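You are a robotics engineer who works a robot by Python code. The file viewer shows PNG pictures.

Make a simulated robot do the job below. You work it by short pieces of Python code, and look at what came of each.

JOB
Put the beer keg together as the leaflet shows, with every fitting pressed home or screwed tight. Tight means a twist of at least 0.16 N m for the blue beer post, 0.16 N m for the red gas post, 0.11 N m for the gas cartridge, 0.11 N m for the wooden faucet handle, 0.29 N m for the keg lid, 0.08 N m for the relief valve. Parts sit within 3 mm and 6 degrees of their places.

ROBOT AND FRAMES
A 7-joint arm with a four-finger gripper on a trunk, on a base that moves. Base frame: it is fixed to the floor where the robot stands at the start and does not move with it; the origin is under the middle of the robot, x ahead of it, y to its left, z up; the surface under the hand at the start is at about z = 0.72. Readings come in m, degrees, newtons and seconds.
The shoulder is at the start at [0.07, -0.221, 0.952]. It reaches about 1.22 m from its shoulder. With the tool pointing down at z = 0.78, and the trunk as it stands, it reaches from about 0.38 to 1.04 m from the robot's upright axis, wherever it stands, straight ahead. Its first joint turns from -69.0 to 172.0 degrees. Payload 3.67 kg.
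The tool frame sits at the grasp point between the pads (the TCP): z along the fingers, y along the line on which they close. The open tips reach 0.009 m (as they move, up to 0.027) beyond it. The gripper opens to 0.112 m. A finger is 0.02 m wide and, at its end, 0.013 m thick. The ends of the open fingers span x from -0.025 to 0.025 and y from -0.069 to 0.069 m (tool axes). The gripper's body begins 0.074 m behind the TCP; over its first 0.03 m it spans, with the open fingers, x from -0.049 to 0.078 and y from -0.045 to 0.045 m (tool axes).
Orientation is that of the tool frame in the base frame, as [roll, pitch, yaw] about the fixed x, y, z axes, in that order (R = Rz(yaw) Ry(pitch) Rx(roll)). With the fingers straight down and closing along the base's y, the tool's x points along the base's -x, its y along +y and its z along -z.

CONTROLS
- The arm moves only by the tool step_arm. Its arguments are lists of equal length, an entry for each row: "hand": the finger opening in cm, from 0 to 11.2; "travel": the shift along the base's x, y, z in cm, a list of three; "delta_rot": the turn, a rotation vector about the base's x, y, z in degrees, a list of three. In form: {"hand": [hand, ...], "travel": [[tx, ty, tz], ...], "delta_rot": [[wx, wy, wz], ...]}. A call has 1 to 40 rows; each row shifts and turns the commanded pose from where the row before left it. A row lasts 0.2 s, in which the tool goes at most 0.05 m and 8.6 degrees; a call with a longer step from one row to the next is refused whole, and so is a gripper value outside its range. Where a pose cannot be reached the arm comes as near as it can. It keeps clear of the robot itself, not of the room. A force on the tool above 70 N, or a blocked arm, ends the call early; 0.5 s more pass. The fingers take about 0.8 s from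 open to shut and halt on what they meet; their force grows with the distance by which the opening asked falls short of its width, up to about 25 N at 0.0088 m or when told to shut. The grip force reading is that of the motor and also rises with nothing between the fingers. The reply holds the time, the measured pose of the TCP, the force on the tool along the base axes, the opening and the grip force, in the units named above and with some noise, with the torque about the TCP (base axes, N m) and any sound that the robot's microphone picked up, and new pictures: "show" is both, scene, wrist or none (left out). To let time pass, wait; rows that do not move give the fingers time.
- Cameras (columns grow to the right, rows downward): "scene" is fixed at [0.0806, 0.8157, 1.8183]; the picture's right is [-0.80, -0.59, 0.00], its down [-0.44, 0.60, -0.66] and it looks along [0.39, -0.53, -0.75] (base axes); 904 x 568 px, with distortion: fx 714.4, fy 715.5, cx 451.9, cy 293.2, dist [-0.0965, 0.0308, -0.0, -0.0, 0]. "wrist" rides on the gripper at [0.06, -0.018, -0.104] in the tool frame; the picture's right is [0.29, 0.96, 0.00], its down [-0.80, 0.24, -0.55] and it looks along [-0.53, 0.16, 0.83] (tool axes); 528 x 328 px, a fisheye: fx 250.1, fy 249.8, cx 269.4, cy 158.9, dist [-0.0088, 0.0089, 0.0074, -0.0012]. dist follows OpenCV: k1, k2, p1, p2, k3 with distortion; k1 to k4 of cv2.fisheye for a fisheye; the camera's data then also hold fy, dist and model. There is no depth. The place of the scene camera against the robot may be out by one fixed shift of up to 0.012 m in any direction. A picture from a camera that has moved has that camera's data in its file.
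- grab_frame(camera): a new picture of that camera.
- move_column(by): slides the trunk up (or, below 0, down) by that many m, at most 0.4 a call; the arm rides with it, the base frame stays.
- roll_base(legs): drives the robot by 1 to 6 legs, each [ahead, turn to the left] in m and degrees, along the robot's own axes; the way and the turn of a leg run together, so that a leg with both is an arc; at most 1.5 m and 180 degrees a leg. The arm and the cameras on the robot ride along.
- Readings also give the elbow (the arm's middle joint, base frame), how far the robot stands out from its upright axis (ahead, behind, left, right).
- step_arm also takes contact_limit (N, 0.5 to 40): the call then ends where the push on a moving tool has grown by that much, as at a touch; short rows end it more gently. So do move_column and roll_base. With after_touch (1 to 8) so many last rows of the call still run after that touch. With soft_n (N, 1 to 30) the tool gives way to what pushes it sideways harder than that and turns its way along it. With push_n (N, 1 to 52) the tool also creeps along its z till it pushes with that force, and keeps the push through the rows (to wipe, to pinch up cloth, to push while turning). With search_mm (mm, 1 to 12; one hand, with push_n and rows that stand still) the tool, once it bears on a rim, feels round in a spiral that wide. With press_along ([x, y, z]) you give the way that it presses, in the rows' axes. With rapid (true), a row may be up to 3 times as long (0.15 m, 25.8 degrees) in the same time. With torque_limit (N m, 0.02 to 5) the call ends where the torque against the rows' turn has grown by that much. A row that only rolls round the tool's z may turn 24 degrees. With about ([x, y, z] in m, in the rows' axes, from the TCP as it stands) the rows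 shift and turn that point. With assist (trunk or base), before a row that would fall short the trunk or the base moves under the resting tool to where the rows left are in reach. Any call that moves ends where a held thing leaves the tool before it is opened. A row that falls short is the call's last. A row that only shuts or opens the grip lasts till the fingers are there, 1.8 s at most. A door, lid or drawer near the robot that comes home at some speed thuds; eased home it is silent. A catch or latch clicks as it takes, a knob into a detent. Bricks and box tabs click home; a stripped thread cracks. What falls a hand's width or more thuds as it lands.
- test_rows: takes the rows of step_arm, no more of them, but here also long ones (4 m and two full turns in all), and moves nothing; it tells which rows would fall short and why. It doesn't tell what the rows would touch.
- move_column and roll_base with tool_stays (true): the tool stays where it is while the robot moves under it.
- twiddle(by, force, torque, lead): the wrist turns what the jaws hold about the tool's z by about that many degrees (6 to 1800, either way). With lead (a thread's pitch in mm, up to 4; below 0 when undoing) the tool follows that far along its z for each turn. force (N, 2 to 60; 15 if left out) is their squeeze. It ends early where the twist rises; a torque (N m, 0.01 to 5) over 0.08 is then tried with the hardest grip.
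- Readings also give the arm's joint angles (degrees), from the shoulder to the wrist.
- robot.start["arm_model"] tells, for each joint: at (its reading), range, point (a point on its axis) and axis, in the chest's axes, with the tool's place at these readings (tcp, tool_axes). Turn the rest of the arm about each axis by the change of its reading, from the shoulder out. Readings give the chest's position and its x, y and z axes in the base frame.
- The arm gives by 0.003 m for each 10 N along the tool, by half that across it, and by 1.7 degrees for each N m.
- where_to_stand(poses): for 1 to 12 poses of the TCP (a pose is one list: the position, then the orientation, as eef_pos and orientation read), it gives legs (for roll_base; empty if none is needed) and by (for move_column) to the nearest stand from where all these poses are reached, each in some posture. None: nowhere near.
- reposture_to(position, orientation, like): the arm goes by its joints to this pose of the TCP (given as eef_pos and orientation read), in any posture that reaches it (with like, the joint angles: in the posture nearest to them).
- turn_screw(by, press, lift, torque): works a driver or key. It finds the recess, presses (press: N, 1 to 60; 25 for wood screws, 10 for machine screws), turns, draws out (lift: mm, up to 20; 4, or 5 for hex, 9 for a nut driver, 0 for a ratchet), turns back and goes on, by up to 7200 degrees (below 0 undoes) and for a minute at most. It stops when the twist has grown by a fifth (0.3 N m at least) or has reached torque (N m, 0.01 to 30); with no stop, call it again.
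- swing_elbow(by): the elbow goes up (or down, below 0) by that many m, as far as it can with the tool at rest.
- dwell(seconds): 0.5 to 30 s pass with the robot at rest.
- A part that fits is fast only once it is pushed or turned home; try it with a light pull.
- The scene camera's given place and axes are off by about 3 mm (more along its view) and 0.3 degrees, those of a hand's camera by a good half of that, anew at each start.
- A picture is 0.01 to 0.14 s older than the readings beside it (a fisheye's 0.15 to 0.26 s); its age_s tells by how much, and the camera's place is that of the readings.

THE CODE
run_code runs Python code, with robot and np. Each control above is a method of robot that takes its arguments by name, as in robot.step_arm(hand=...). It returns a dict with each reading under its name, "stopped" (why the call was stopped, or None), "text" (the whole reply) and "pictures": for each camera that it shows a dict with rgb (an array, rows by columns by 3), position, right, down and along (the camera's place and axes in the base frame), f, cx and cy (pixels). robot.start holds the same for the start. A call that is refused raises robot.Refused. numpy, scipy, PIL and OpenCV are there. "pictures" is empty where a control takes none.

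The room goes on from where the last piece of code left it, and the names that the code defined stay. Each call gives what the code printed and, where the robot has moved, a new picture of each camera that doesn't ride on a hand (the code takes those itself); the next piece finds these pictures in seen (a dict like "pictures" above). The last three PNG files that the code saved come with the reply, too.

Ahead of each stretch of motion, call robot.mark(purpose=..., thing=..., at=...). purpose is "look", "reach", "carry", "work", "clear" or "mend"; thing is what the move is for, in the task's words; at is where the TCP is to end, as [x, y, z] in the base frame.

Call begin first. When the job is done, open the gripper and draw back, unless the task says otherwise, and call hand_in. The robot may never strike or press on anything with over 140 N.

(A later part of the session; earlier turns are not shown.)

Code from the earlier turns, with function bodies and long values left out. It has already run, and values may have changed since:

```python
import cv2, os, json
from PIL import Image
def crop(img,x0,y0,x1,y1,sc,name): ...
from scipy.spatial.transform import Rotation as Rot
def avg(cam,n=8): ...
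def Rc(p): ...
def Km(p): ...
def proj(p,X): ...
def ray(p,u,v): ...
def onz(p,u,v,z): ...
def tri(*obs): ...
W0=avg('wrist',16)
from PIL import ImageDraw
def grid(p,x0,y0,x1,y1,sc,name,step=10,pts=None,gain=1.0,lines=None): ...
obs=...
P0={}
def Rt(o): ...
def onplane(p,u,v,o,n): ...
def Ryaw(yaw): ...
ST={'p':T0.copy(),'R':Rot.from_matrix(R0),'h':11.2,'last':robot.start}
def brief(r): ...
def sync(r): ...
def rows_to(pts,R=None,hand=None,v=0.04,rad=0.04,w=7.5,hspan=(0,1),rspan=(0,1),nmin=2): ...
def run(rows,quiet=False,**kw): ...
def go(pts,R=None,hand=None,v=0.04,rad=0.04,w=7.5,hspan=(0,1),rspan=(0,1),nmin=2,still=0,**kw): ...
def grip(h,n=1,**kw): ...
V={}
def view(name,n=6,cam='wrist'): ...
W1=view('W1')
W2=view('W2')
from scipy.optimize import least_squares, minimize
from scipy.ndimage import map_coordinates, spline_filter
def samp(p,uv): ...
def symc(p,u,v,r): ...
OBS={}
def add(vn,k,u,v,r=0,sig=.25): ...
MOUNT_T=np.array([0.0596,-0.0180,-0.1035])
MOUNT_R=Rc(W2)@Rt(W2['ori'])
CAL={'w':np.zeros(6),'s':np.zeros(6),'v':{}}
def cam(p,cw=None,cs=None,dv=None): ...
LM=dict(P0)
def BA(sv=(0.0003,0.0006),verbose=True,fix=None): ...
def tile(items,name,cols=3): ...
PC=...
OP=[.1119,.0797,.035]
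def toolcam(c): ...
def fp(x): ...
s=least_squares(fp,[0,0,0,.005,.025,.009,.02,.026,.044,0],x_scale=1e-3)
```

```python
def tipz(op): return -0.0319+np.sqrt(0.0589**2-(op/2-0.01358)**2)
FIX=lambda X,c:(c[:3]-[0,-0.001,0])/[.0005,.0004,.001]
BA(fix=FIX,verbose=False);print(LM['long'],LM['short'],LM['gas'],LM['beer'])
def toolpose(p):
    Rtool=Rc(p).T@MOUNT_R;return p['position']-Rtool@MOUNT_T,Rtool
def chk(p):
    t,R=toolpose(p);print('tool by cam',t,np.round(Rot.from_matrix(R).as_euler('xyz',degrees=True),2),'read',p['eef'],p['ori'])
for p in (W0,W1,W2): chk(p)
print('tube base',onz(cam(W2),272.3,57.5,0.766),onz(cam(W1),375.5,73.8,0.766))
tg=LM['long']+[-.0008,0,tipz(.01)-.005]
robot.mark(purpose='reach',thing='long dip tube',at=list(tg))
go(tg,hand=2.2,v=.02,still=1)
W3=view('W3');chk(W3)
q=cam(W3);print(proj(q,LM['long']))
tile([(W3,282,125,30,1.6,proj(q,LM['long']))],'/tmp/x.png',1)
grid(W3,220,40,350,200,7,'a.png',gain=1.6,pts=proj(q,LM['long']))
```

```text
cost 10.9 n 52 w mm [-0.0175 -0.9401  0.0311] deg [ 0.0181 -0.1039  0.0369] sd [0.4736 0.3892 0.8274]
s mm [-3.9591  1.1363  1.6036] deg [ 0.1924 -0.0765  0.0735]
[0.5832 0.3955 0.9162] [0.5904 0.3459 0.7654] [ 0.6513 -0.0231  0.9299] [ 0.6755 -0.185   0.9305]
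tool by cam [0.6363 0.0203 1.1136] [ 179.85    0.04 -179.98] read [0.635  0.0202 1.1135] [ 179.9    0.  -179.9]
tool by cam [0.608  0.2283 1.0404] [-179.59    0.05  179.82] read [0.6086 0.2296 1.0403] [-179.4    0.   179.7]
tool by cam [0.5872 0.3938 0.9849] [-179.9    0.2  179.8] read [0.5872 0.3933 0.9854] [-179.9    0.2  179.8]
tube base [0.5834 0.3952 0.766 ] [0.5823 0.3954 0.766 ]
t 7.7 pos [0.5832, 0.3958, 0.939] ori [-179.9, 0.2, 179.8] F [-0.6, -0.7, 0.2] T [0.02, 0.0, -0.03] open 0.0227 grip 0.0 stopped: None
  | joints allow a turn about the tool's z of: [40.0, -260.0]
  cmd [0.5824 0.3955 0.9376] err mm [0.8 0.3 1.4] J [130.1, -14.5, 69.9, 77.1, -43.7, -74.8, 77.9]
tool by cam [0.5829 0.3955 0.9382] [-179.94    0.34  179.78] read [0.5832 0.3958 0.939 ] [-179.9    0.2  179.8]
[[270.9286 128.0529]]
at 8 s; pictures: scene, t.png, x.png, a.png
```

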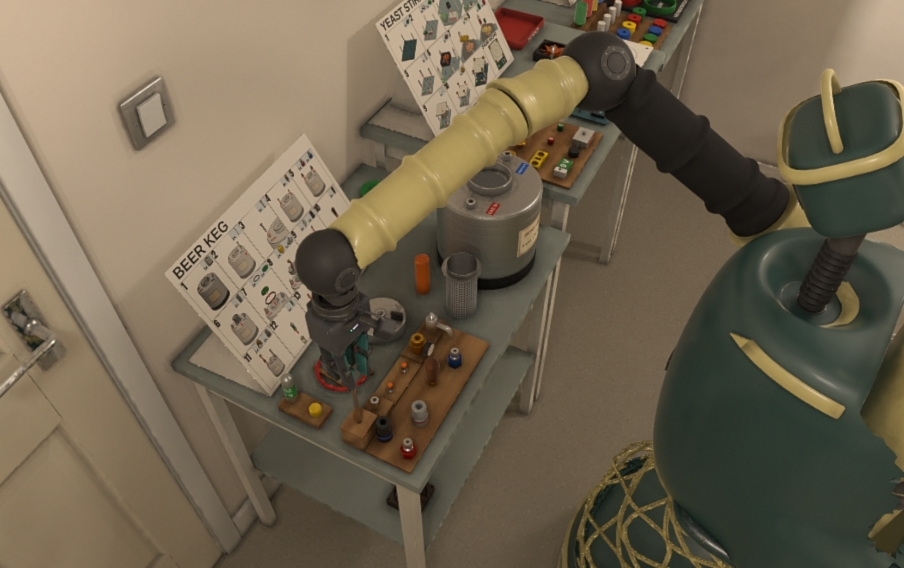

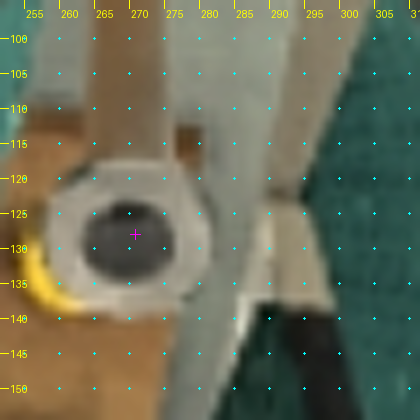

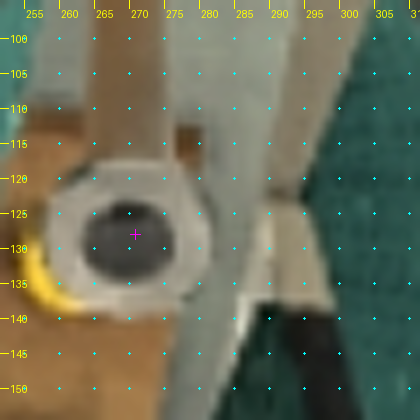

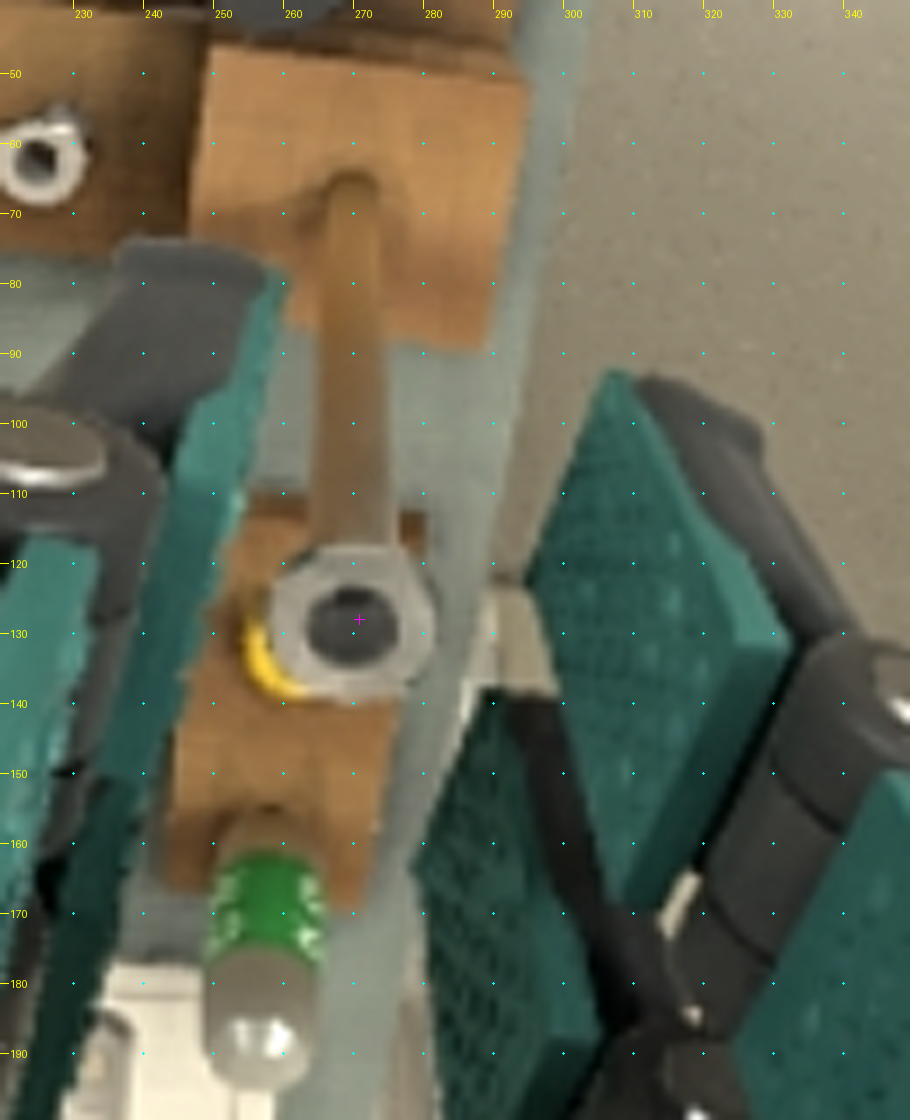

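```python
def tile(items,name,cols=3,size=420):
    ims=[grid(p,max(0,int(u-r)),max(0,int(v-r)),int(u+r),int(v+r),int(size/(2*r)),None,step=5 if r<25 else 10,gain=g,pts=pts) for p,u,v,r,g,pts in items]
    w=max(i.size[0] for i in ims);h=max(i.size[1] for i in ims);I=Image.new('RGB',(w*cols,h*((len(ims)+cols-1)//cols)))
    for i,m in enumerate(ims): I.paste(m,(w*(i%cols),h*(i//cols)))
    I.save(name)
def grid(p,x0,y0,x1,y1,sc,name,step=10,pts=None,gain=1.0,lines=None):
    img=np.clip(p['rgb'][y0:y1,x0:x1].astype(float)*gain,0,255).astype(np.uint8)
    c=cv2.resize(img,None,fx=sc,fy=sc,interpolation=cv2.INTER_CUBIC)
    I=Image.fromarray(c);d=ImageDraw.Draw(I)
    f=lambda u,v:((u-x0+.5)*sc-.5,(v-y0+.5)*sc-.5)
    for x in range((x0//step+1)*step,x1,step):
        X=f(x,0)[0];d.line([(X,0),(X,8)],fill=(255,255,0));d.text((X+2,8),str(x),fill=(255,255,0))
        for y in range((y0//step+1)*step,y1,step):
            Y=f(0,y)[1];d.point([(X,Y),(X+1,Y),(X,Y+1),(X-1,Y),(X,Y-1)],fill=(0,255,255))
    for y in range((y0//step+1)*step,y1,step):
        Y=f(0,y)[1];d.line([(0,Y),(8,Y)],fill=(255,255,0));d.text((10,Y-5),str(y),fill=(255,255,0))
    if pts is not None:
        for u,v in pts:
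            X,Y=f(u,v);d.line([(X-5,Y),(X+5,Y)],fill=(255,0,255));d.line([(X,Y-5),(X,Y+5)],fill=(255,0,255))
    if lines is not None:
        for L in lines:
            for u,v in L:
                X,Y=f(u,v);d.ellipse([X-1,Y-1,X+1,Y+1],fill=(255,0,255))
    if name: I.save(name)
    return I
def close_to(hs,**kw): return run(dict(hand=list(hs),travel=[[0,0,0]]*len(hs),delta_rot=[[0,0,0]]*len(hs)),**kw)
close_to([1.3,0.9,0.5])
W4=view('W4');chk(W4)
grid(W4,220,40,350,200,7,'a.png',gain=1.6)
```

```text
t 9.1 pos [0.5825, 0.3963, 0.9388] ori [-179.8, 0.2, 179.8] F [-0.1, 0.6, 0.3] T [0.0, -0.01, -0.03] open 0.0083 grip 14.0 stopped: None
  | mean force: [-0.28, 0.24, 0.28]
  | joints allow a turn about the tool's z of: [40.0, -260.0]
  cmd [0.5824 0.3955 0.9376] err mm [0.1 0.8 1.2] J [130.1, -14.6, 69.9, 76.9, -43.7, -74.9, 77.9]
tool by cam [0.583  0.3956 0.9381] [-179.92    0.19  179.81] read [0.5825 0.3963 0.9388] [-179.8    0.2  179.8]
at 9 s; pictures: scene, a.png
```

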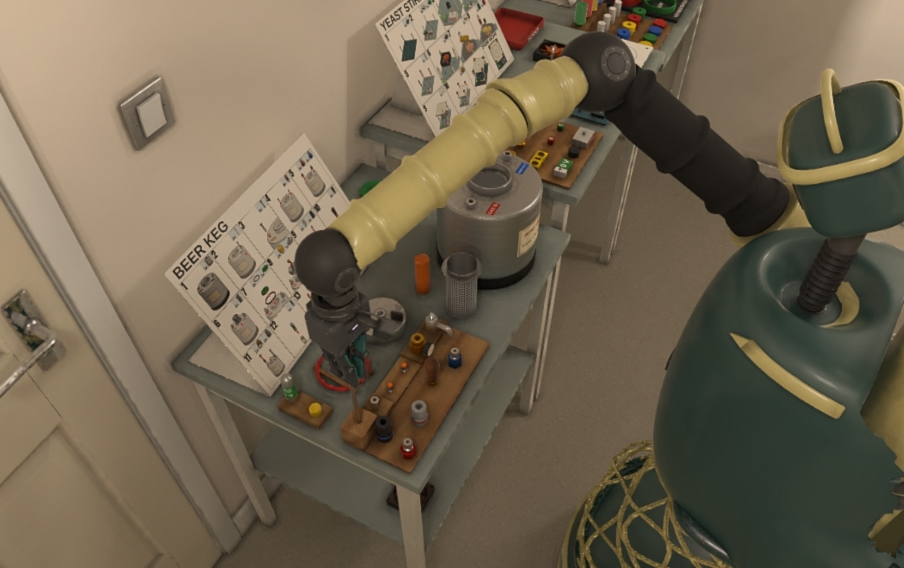

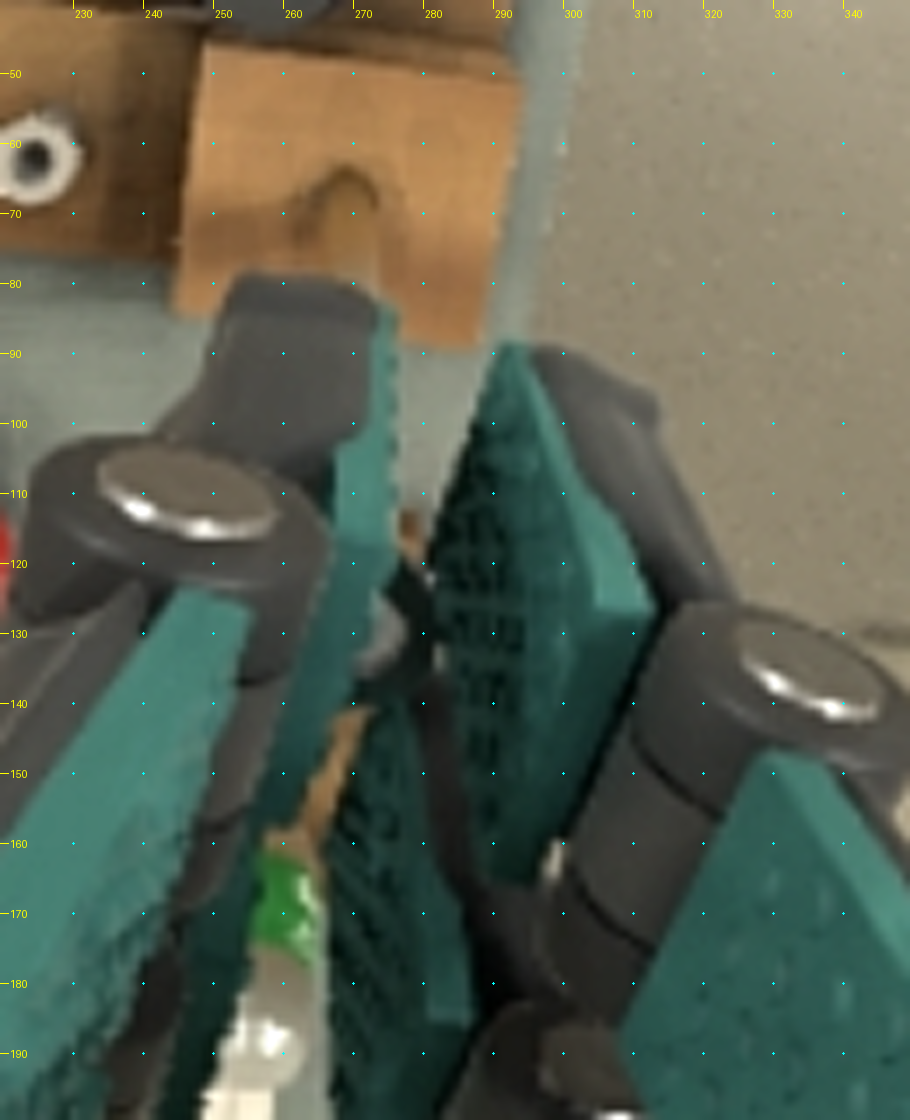

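```python
robot.mark(purpose='carry',thing='long dip tube',at=[0.6755,-0.185,0.955])
p0=ST['p'].copy()
go([p0+[0,0,.11],[0.625,0.12,1.19]],v=.035,rad=.045,still=1)
W5=view('W5');S5=view('S5',cam='scene');chk(W5)
t,R=toolpose(W5);ax=[t+R[:,2]*d for d in(.022,.15,.2,.21,.22)]
grid(W5,220,20,330,140,8,'a.png',gain=1.5,pts=proj(cam(W5),ax))
uv=proj(cam(S5),ax);print(uv)
grid(S5,int(uv[2,0]-50),int(uv[0,1]-30),int(uv[2,0]+50),int(uv[-1,1]+30),7,'b.png',gain=1.5,pts=uv)
```

```text
t 12.6 pos [0.6254, 0.1189, 1.191] ori [-179.9, 0.2, 179.8] F [0.2, 0.3, -0.5] T [-0.03, -0.01, 0.0] open 0.0083 grip 13.4 stopped: None
  | joints allow a turn about the tool's z of: [140.0, -250.0]
  cmd [0.625 0.12  1.19 ] err mm [ 0.4 -1.1  1. ] J [141.0, 12.7, 73.8, 83.0, -41.0, -94.7, 65.1]
tool by cam [0.626  0.1206 1.192 ] [-179.92    0.22  179.91] read [0.6254 0.1189 1.191 ] [-179.9    0.2  179.8]
[[432.069  137.6901]
 [433.3275 201.5665]
 [433.7728 223.8666]
 [433.859  228.1659]
 [433.9443 232.4136]]
at 13 s; pictures: scene, a.png, b.png
```

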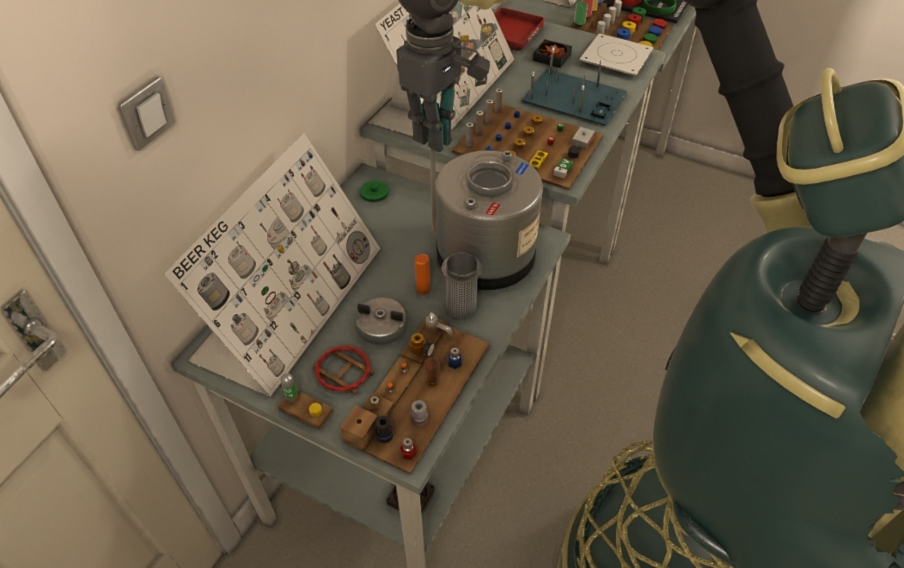

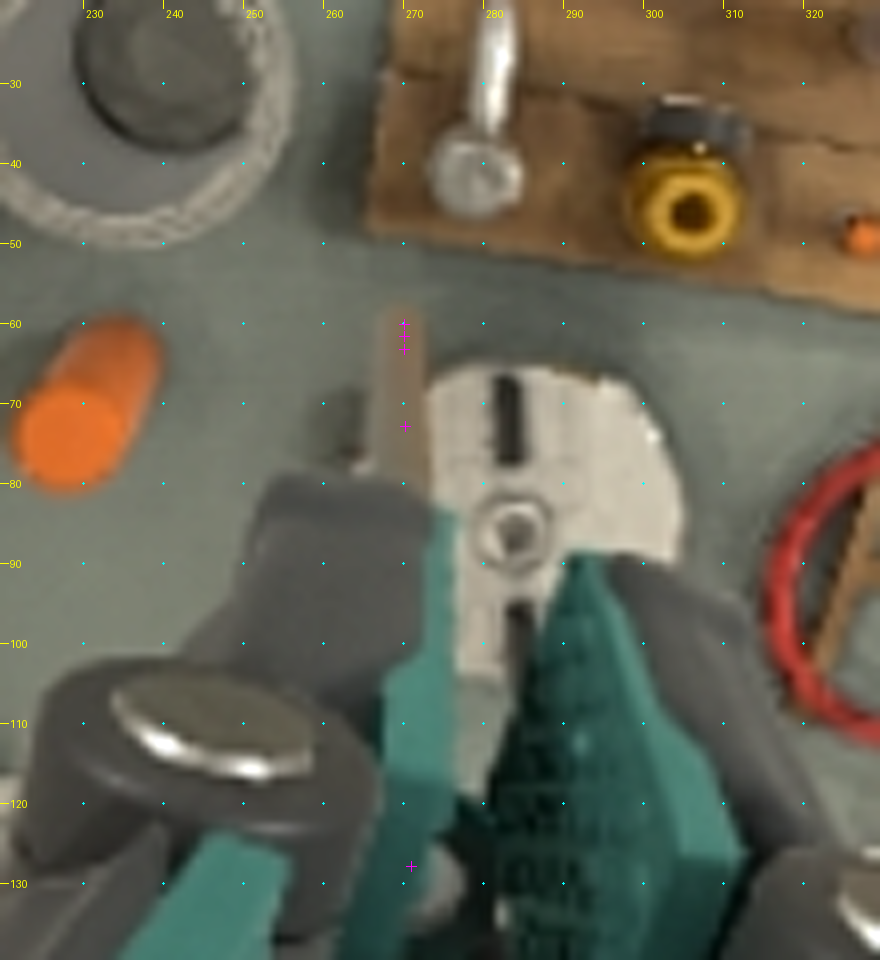

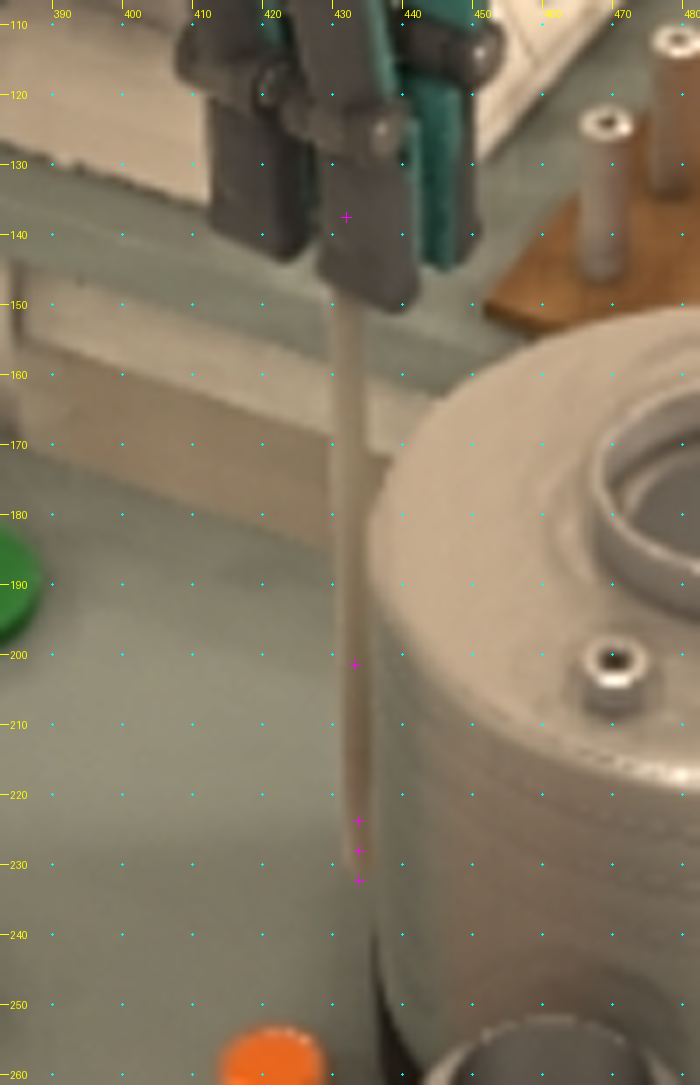

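```python
go([0.6755,-0.185,1.195],v=.04,still=2)
W6=view('W6');S6=view('S6',cam='scene');chk(W6)
t,R=toolpose(W6);tip=t+R[:,2]*.214
grid(W6,220,10,400,130,7,'a.png',gain=1.3,pts=proj(cam(W6),[tip,LM['beer'],LM['gas']]))
grid(S6,460,110,550,215,8,'b.png',gain=1.3,pts=proj(cam(S6),[tip,LM['beer']]))
grid(W5,60,0,260,140,6,'c.png',gain=1.3,pts=proj(cam(W5),[LM['beer'],LM['gas']]))
```

```text
t 15.7 pos [0.6764, -0.1864, 1.1956] ori [-179.9, 0.2, 179.8] F [-0.5, 0.8, -0.7] T [0.01, -0.01, 0.02] open 0.0083 grip 14.1 stopped: None
  | mean force: [0.01, -0.11, -0.44]
  | joints allow a turn about the tool's z of: [160.0, -230.0]
  cmd [ 0.6755 -0.185   1.195 ] err mm [ 0.9 -1.4  0.6] J [141.8, 37.5, 68.6, 89.0, -50.7, -103.3, 48.5]
tool by cam [ 0.6775 -0.1853  1.1966] [-179.9     0.2   179.87] read [ 0.6764 -0.1864  1.1956] [-179.9    0.2  179.8]
at 16 s; pictures: scene, a.png, b.png, c.png
```

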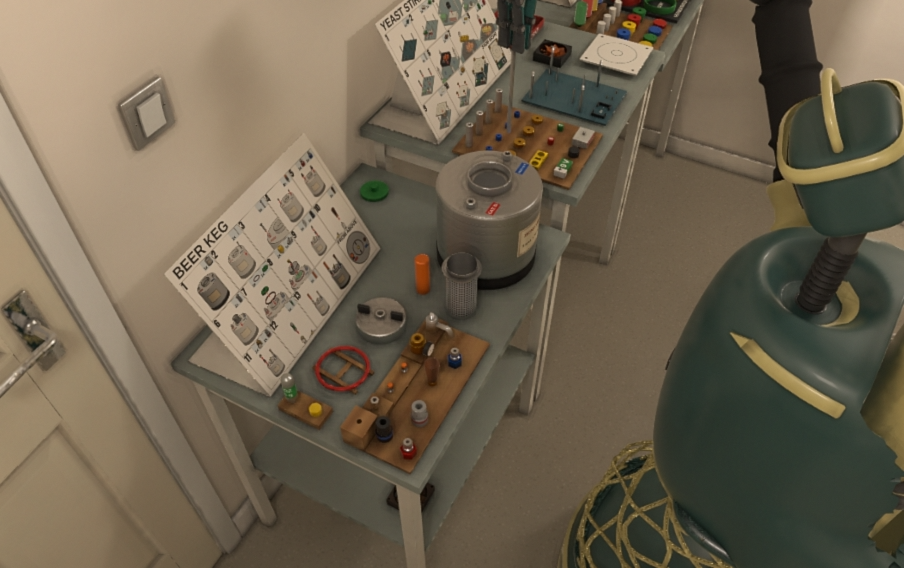

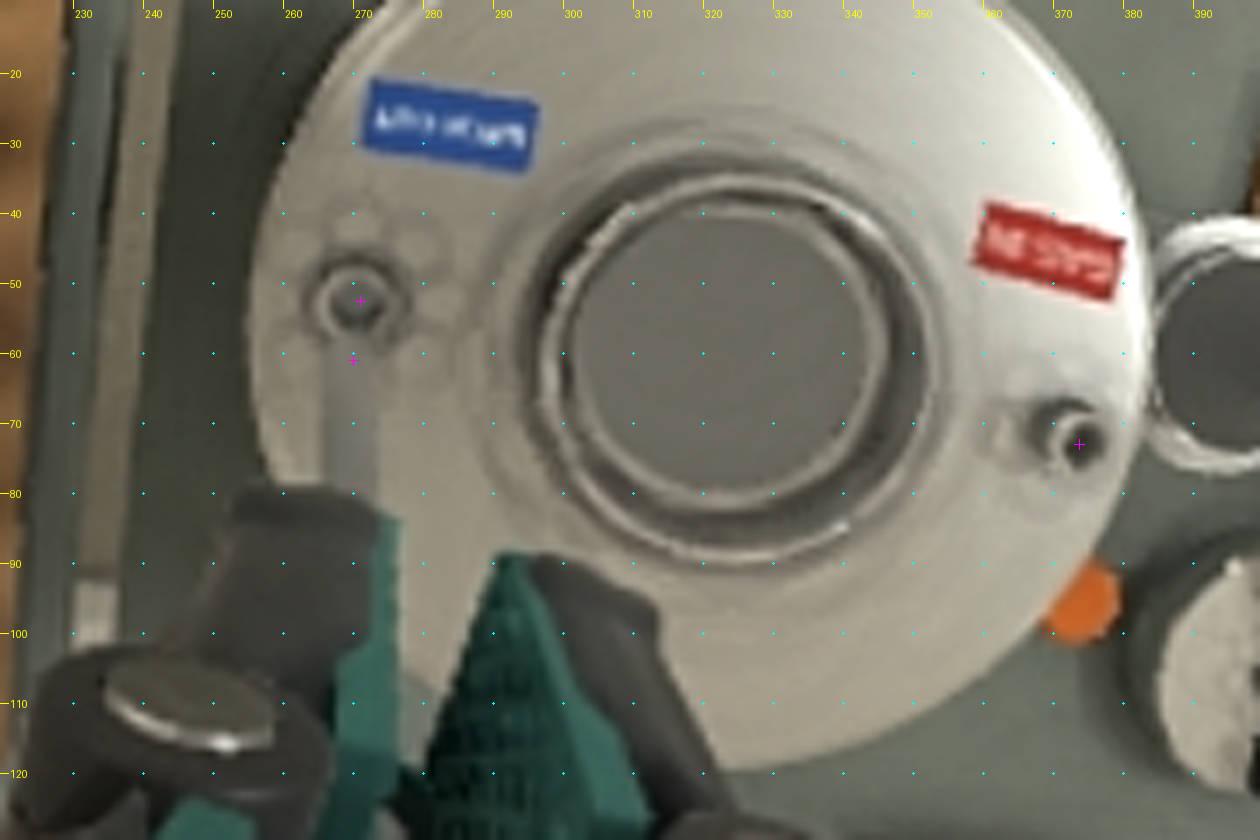

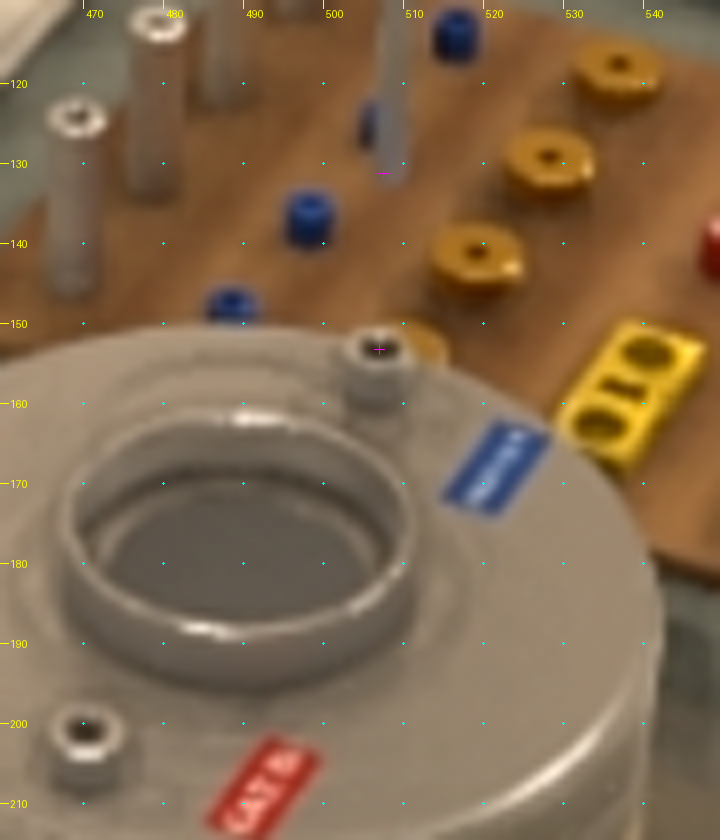

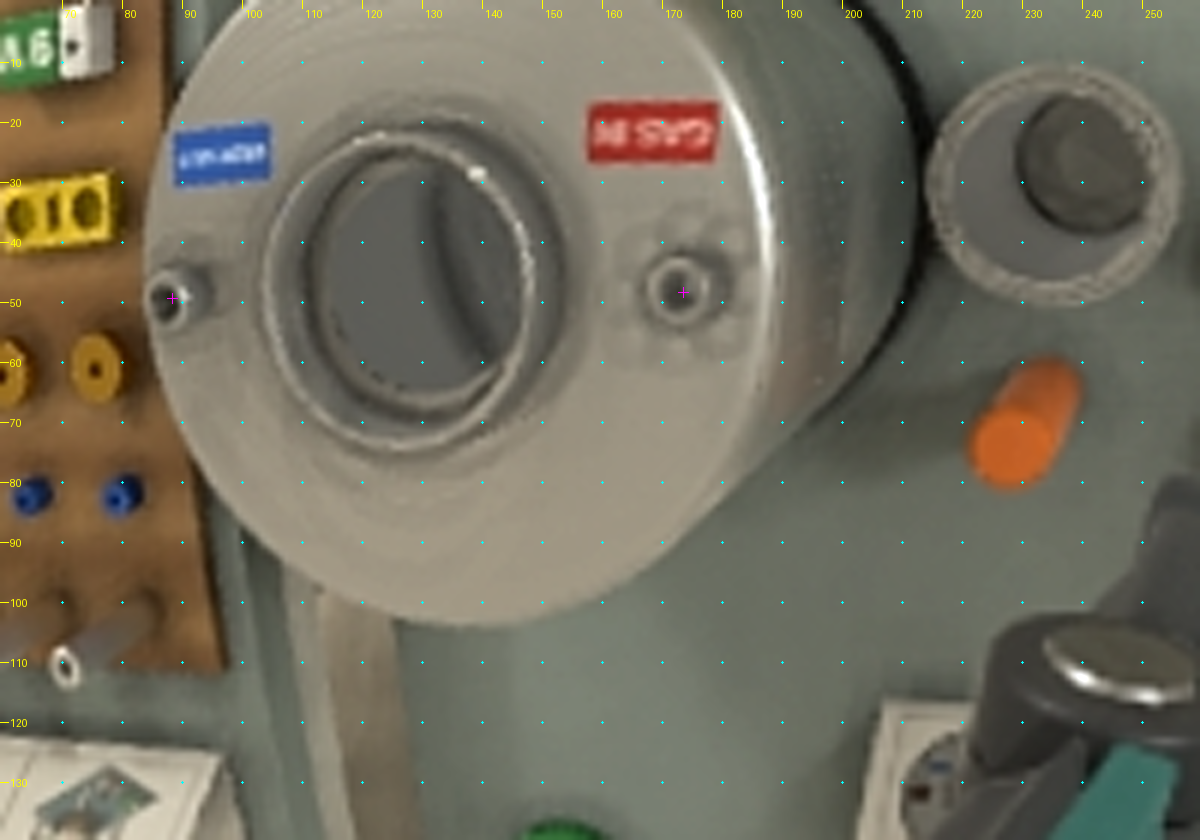

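```python
go(ST['p']+[-.0005,.001,-.047],v=.02,still=2)
W7=view('W7',10);S7=view('S7',10,cam='scene');chk(W7)
t,R=toolpose(W7);tip=t+R[:,2]*.214;print(tip)
tile([(W7,270,61,15,1.5,proj(cam(W7),[tip,LM['beer']])),(S7,507,148,15,1.5,proj(cam(S7),[tip,LM['beer']])),(W6,270,56,15,1.5,None),(S6,507,143,15,1.5,None)],'a.png',2,size=660)
```

```text
t 16.9 pos [0.6755, -0.1846, 1.1489] ori [-179.9, 0.2, 179.8] F [-0.3, 0.2, -0.2] T [-0.04, 0.0, 0.01] open 0.0083 grip 13.5 stopped: None
  | mean force: [0.11, 0.22, -0.31]
  | joints allow a turn about the tool's z of: [180.0, -230.0]
  cmd [ 0.675 -0.184  1.148] err mm [ 0.5 -0.6  0.9] J [140.2, 39.4, 67.6, 93.9, -52.3, -99.6, 50.2]
tool by cam [ 0.6762 -0.1856  1.1488] [-179.91    0.2   179.84] read [ 0.6755 -0.1846  1.1489] [-179.9    0.2  179.8]
[ 0.677  -0.186   0.9348]
at 17 s; pictures: scene, a.png
```

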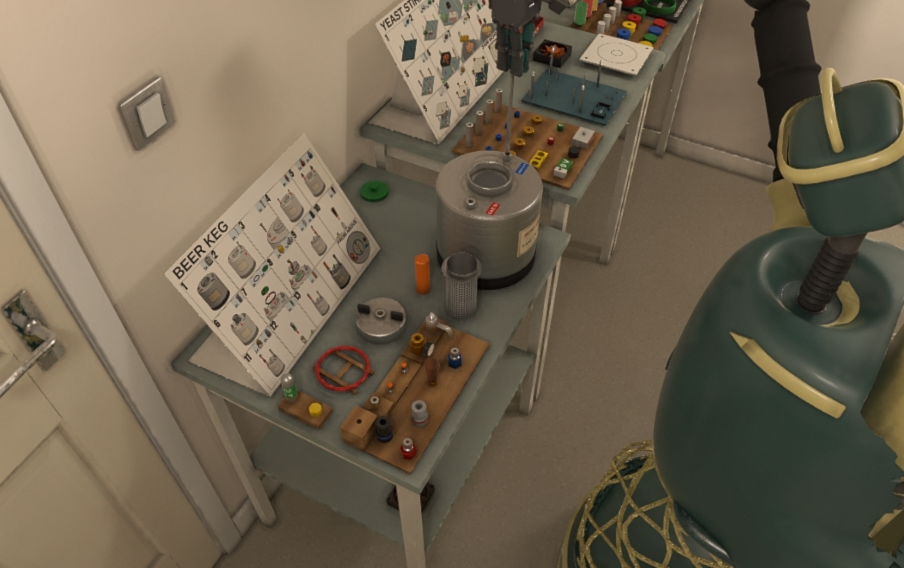

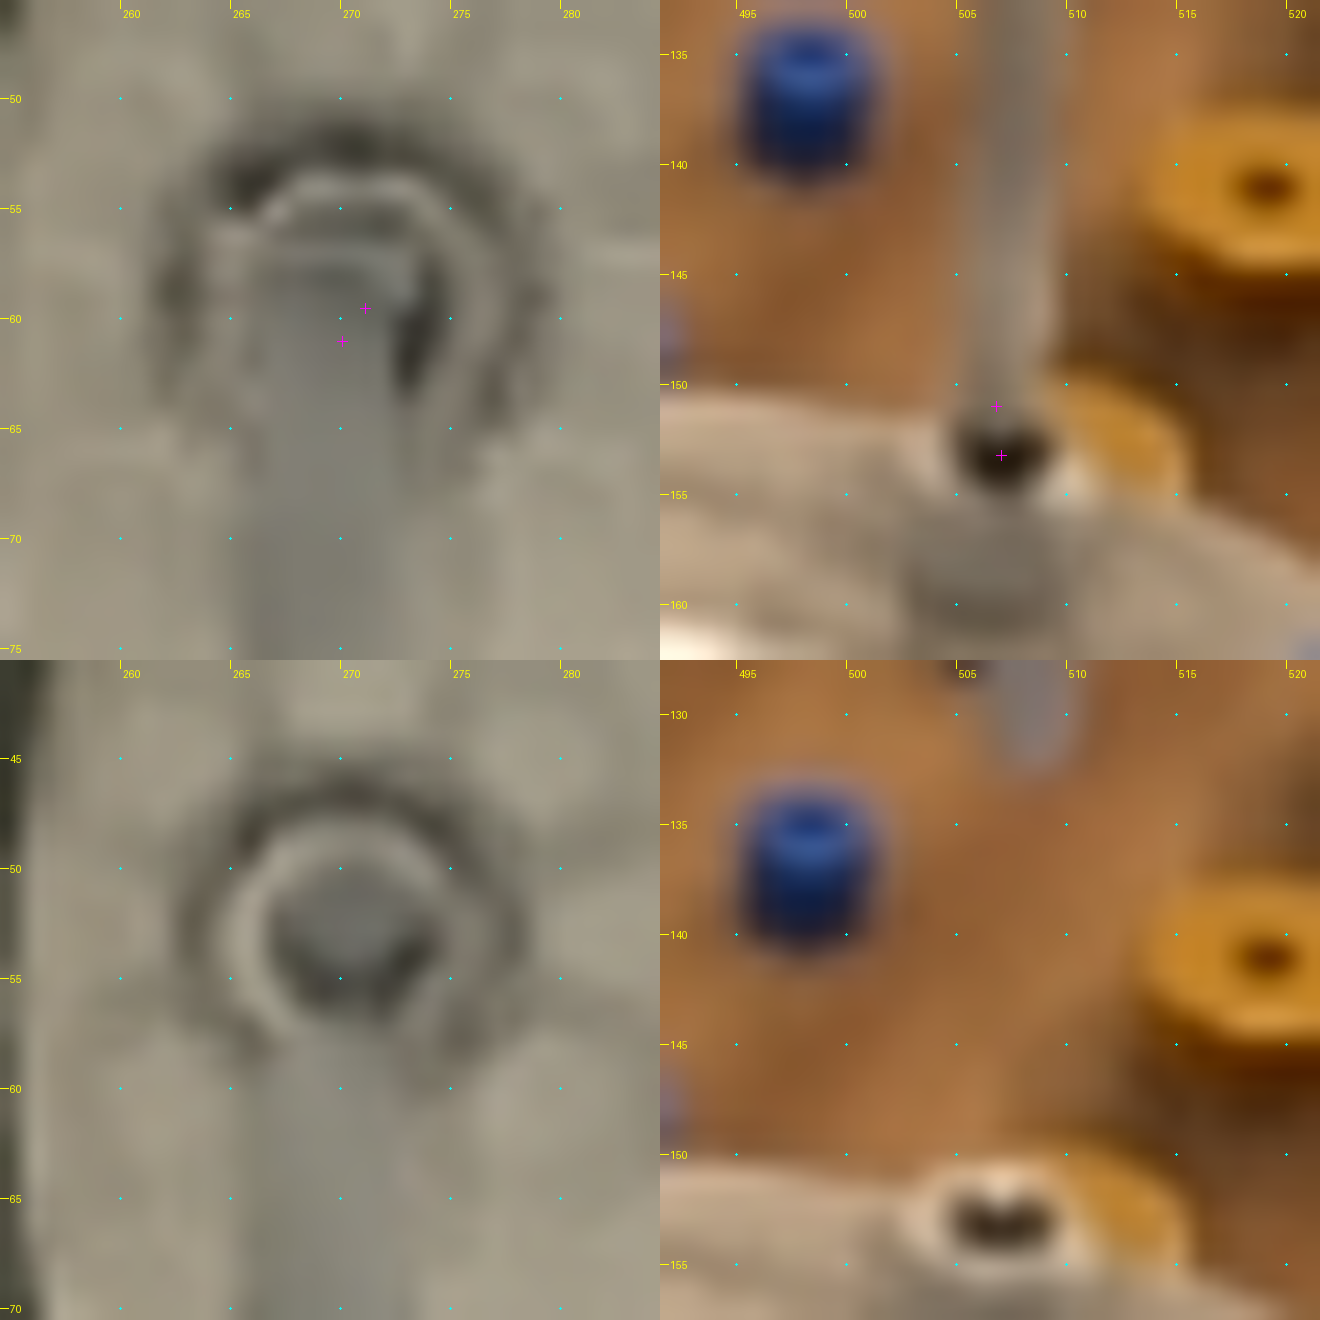

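```python
p0=ST['p'].copy()
r=go([p0+[-.0004,.0007,-.002],p0+[-.0004,.0007,-.024]],v=.003,rad=.001,contact_limit=2.5)
W8=view('W8',10);S8=view('S8',10,cam='scene');chk(W8)
tile([(W8,270,63,15,1.5,None),(S8,507,148,15,1.5,None)],'a.png',2,size=660)
```

```text
t 19.4 pos [0.6757, -0.1834, 1.1252] ori [-179.9, 0.2, 179.8] F [-0.5, 0.3, -0.4] T [0.04, -0.02, -0.02] open 0.0083 grip 13.8 stopped: None
  | joints allow a turn about the tool's z of: [180.0, -230.0]
  cmd [ 0.6746 -0.1833  1.124 ] err mm [ 1.1 -0.1  1.2] J [139.8, 40.1, 66.4, 96.2, -52.9, -97.4, 50.8]
tool by cam [ 0.6754 -0.1835  1.1244] [179.98   0.27 179.95] read [ 0.6757 -0.1834  1.1252] [-179.9    0.2  179.8]
at 19 s; pictures: scene, a.png
```

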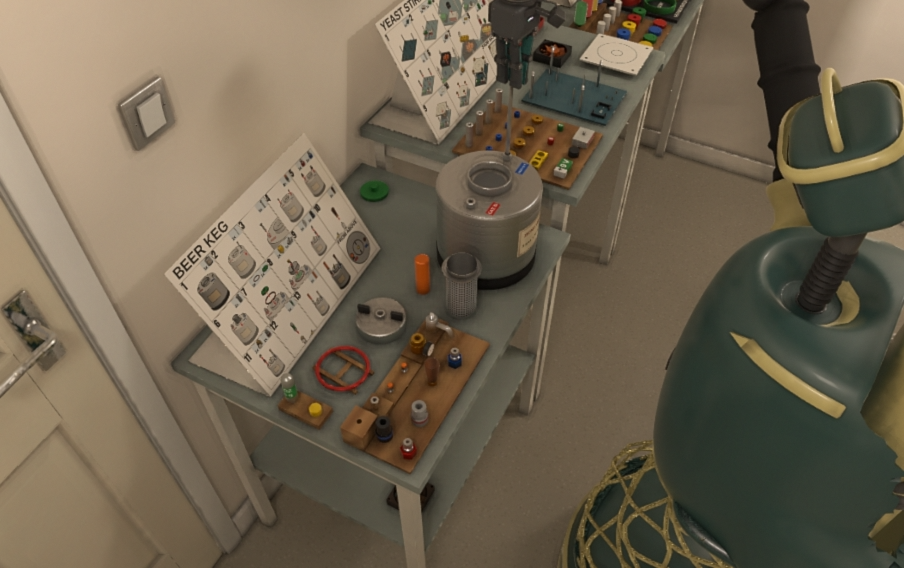

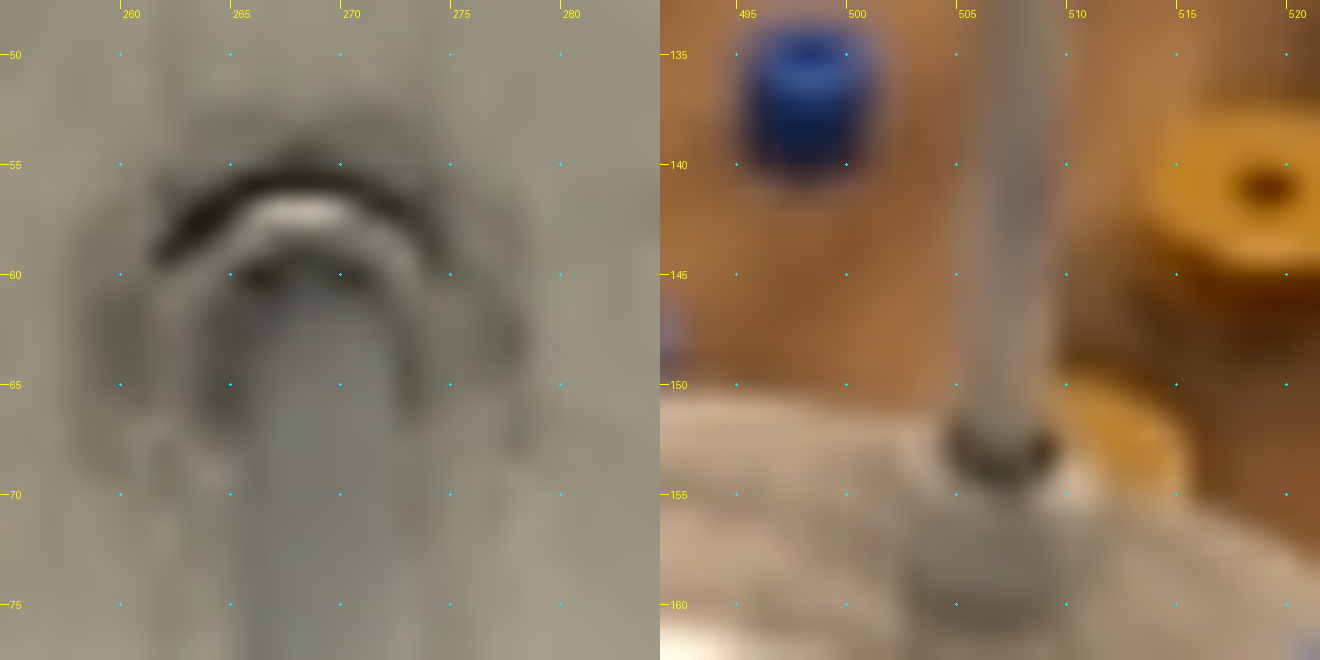

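```python
add('W6','beer',270.4,52.8,sig=.25);add('W6','gas',373.6,72.7,sig=.4);add('W5','gas',172.8,48.0,sig=.3);add('W5','beer',87.5,50.2,sig=.4)
add('W7','beer',270.3,59.7,sig=.35);add('W8','beer',268.3,63.7,sig=.35)
add('W3','long',269.9,129.0,r=9);add('W3','short',225.0,62.3,r=5);add('W4','short',224.3,62.3,r=5)
for k,r_ in [('reg',4),('lidhole',4),('pop2',3)]: add('W5',k,*proj(cam(W5),LM[k])[0],r=r_)
BA(fix=FIX,sv=(.0002,.0004))
```

```text
cost 26.1 n 64 w mm [-0.0148 -0.9323  0.0229] deg [ 0.1343 -0.1821  0.0181] sd [0.4735 0.3896 0.8271]
s mm [-3.5911 -1.5453  0.8017] deg [0.2322 0.0122 0.031 ]
W0 [-0.15 -0.01 -0.01] [ 0.    -0.018 -0.009]
W1 [ 0.38 -0.29  0.11] [0.027 0.023 0.002]
W2 [ 0.02 -0.24  0.01] [0.015 0.004 0.005]
W3 [-0.14  0.07 -0.05] [-0.003 -0.006 -0.001]
W4 [-0.02  0.22 -0.03] [-0.013 -0.002 -0.003]
W5 [ 0.    0.25 -0.03] [-0.033  0.002  0.003]
W6 [ 0.02 -0.01  0.  ] [0.001 0.002 0.001]
W7 [0.01 0.01 0.  ] [-0.001  0.001 -0.   ]
W8 [-0.04 -0.02 -0.01] [ 0.002 -0.003  0.   ]
beer [ 0.6767 -0.1852  0.9295] sd [0.9 0.6 1.1] {'S0': (0.0, -0.1), 'W0': (-0.0, 0.3), 'W6': (-0.0, -0.0), 'W5': (0.3, -0.7), 'W7': (0.0, 0.0), 'W8': (-0.0, -0.2)}
black [0.5484 0.3738 0.7711] sd [0.8 0.6 1.2] {'S0': (-0.0, -0.0), 'W0': (0.1, 0.0), 'W1': (-0.1, -0.2), 'W2': (0.0, 0.1)}
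blue [0.5424 0.1758 0.7644] sd [1.  0.8 1.2] {'S0': (-0.0, -0.0), 'W0': (-0.0, -0.0)}
gas [ 0.6518 -0.0228  0.9298] sd [0.8 0.7 1. ] {'S0': (0.0, 0.1), 'W0': (-0.0, -0.2), 'W1': (-0.1, 0.1), 'W6': (-0.1, 0.2), 'W5': (0.2, 0.1)}
grey [0.519  0.313  0.7703] sd [0.9 0.7 1.2] {'S0': (0.0, 0.0), 'W0': (-0.0, 0.0), 'W1': (0.0, 0.0)}
leafBR [0.8548 0.0234 0.7215] sd [2.  1.5 2.4] {'S0': (-0.5, -0.4), 'W0': (0.1, -0.3), 'W2': (0.0, -0.3)}
lidhole [0.718  0.1822 0.7538] sd [1.  0.8 1.1] {'S0': (-0.1, -0.1), 'W0': (0.0, -0.2), 'W1': (-0.1, 0.1), 'W2': (0.1, -0.1), 'W5': (0.0, -0.0)}
long [0.5834 0.3953 0.9173] sd [0.7 0.5 1.1] {'S0': (-0.1, -0.1), 'W0': (0.0, -0.0), 'W1': (-0.1, 0.3), 'W2': (-0.0, -0.1), 'W3': (0.1, -0.1)}
pop1 [0.5981 0.2969 0.7486] sd [0.9 0.7 1.2] {'S0': (0.2, 0.2), 'W0': (0.1, 0.0), 'W1': (-0.0, -0.0), 'W2': (-0.1, 0.2)}
pop2 [0.6061 0.2478 0.7482] sd [1.  0.7 1.1] {'S0': (0.0, 0.1), 'W0': (0.0, -0.0), 'W1': (-0.1, -0.0), 'W2': (-0.1, -0.0), 'W5': (0.1, 0.2)}
red [0.4936 0.3759 0.7653] sd [0.9 0.7 1.2] {'S0': (-0.1, -0.0), 'W0': (-0.0, 0.0), 'W1': (0.0, -0.1)}
reg [0.6143 0.196  0.7683] sd [1.  0.8 1.1] {'S0': (-0.0, 0.0), 'W0': (0.0, -0.2), 'W1': (-0.3, 0.2), 'W2': (0.0, -0.2), 'W5': (0.3, 0.2)}
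relief [0.674  0.4124 0.7451] sd [1.3 0.9 2. ] {'S0': (0.1, 0.1), 'W0': (0.0, -0.3), 'W2': (-0.0, 0.3)}
short [0.5909 0.3458 0.7669] sd [0.8 0.6 1.2] {'S0': (0.1, -0.2), 'W0': (0.0, -0.1), 'W1': (-0.1, 0.0), 'W2': (-0.3, 0.0), 'W3': (0.1, -0.1), 'W4': (0.5, 0.0)}
sleeve [0.7098 0.059  0.8066] sd [1.3 1.1 1.7] {'S0': (-0.3, 0.4), 'W0': (-0.1, -0.8), 'W2': (-0.3, 0.6)}
tablec [0.4431 0.4136 0.7172] sd [1.3 1.2 2.1] {'S0': (0.4, 0.1), 'W0': (-0.0, 0.7)}
at 19 s; pictures: none, as the robot has not moved
```

```python
p0=ST['p'].copy()
go([p0+[.0004,-.001,-.03],[0.6755,-0.1848,0.972]],v=.02,rad=.01,still=1)
W9=view('W9');chk(W9)
grid(W9,220,40,350,200,6,'a.png',gain=1.5,pts=proj(cam(W9),[LM['beer']]))
```

```text
t 22.1 pos [0.6759, -0.1863, 0.9722] ori [-179.9, 0.2, 179.8] F [-0.8, 0.1, -0.5] T [-0.03, 0.02, -0.02] open 0.0083 grip 13.8 stopped: None
  | joints allow a turn about the tool's z of: [180.0, -230.0]
  cmd [ 0.6755 -0.1848  0.972 ] err mm [ 0.4 -1.5  0.2] J [132.9, 43.9, 62.3, 107.2, -60.7, -86.0, 55.0]
tool by cam [ 0.676  -0.1854  0.972 ] [-179.97    0.19  179.83] read [ 0.6759 -0.1863  0.9722] [-179.9    0.2  179.8]
at 22 s; pictures: scene, a.png
```

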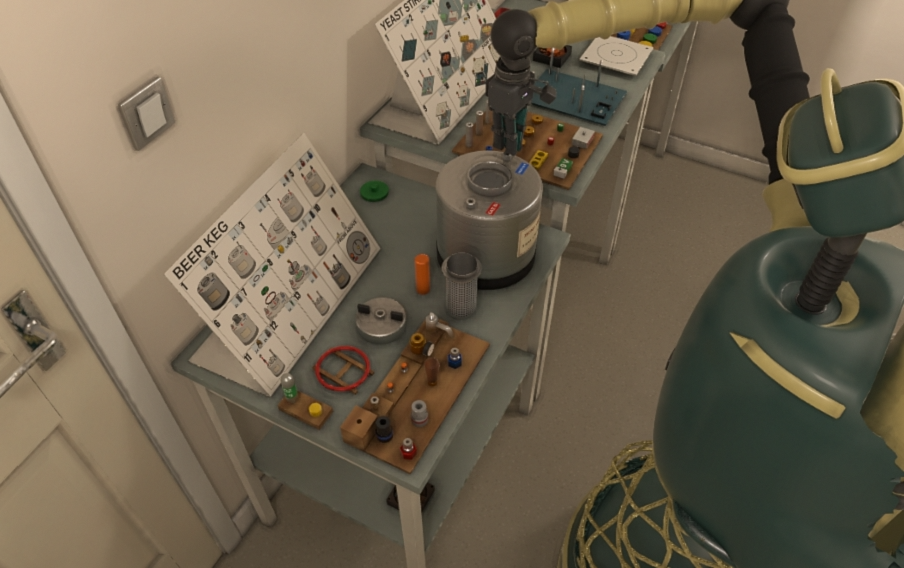

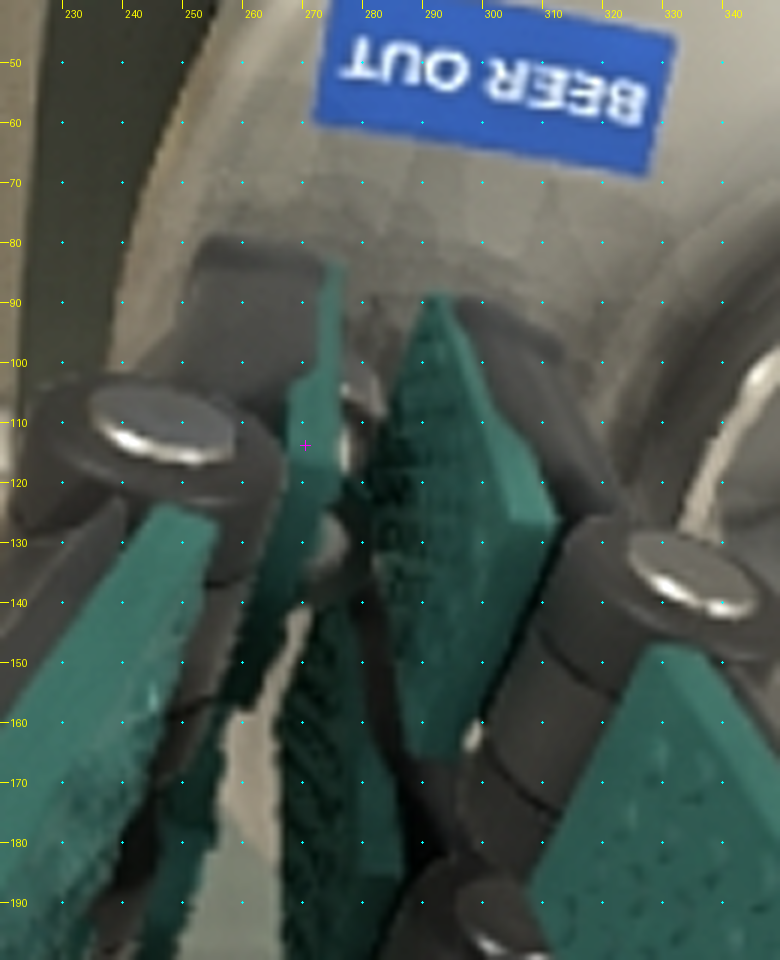

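```python
r=go(ST['p']+[.0003,0,-.019],v=.002,contact_limit=2.5)
W10=view('W10');chk(W10)
grid(W10,220,40,350,200,6,'a.png',gain=1.5,pts=proj(cam(W10),[LM['beer']]))
```

```text
t 24.5 pos [0.6754, -0.1862, 0.9601] ori [-179.9, 0.2, 179.8] F [-0.5, 1.3, 1.5] T [0.07, 0.04, 0.03] open 0.0083 grip 13.9 stopped: stopped in row 10: the force on the tool changed by as much as was asked; the commanded pose now lies on the row's line, as far along as the tool got
  | joints allow a turn about the tool's z of: [180.0, -230.0]
  | stopped in row 10: the force on the tool changed by as much as was asked; the commanded pose now lies on the row's line, as far along as the tool got
  cmd [ 0.6754 -0.1862  0.9601] err mm [0. 0. 0.] J [132.6, 44.0, 61.6, 107.9, -61.2, -84.9, 55.1]
tool by cam [ 0.6771 -0.1857  0.958 ] [-179.96    0.12  179.8 ] read [ 0.6754 -0.1862  0.9601] [-179.9    0.2  179.8]
at 25 s; pictures: scene, a.png
```

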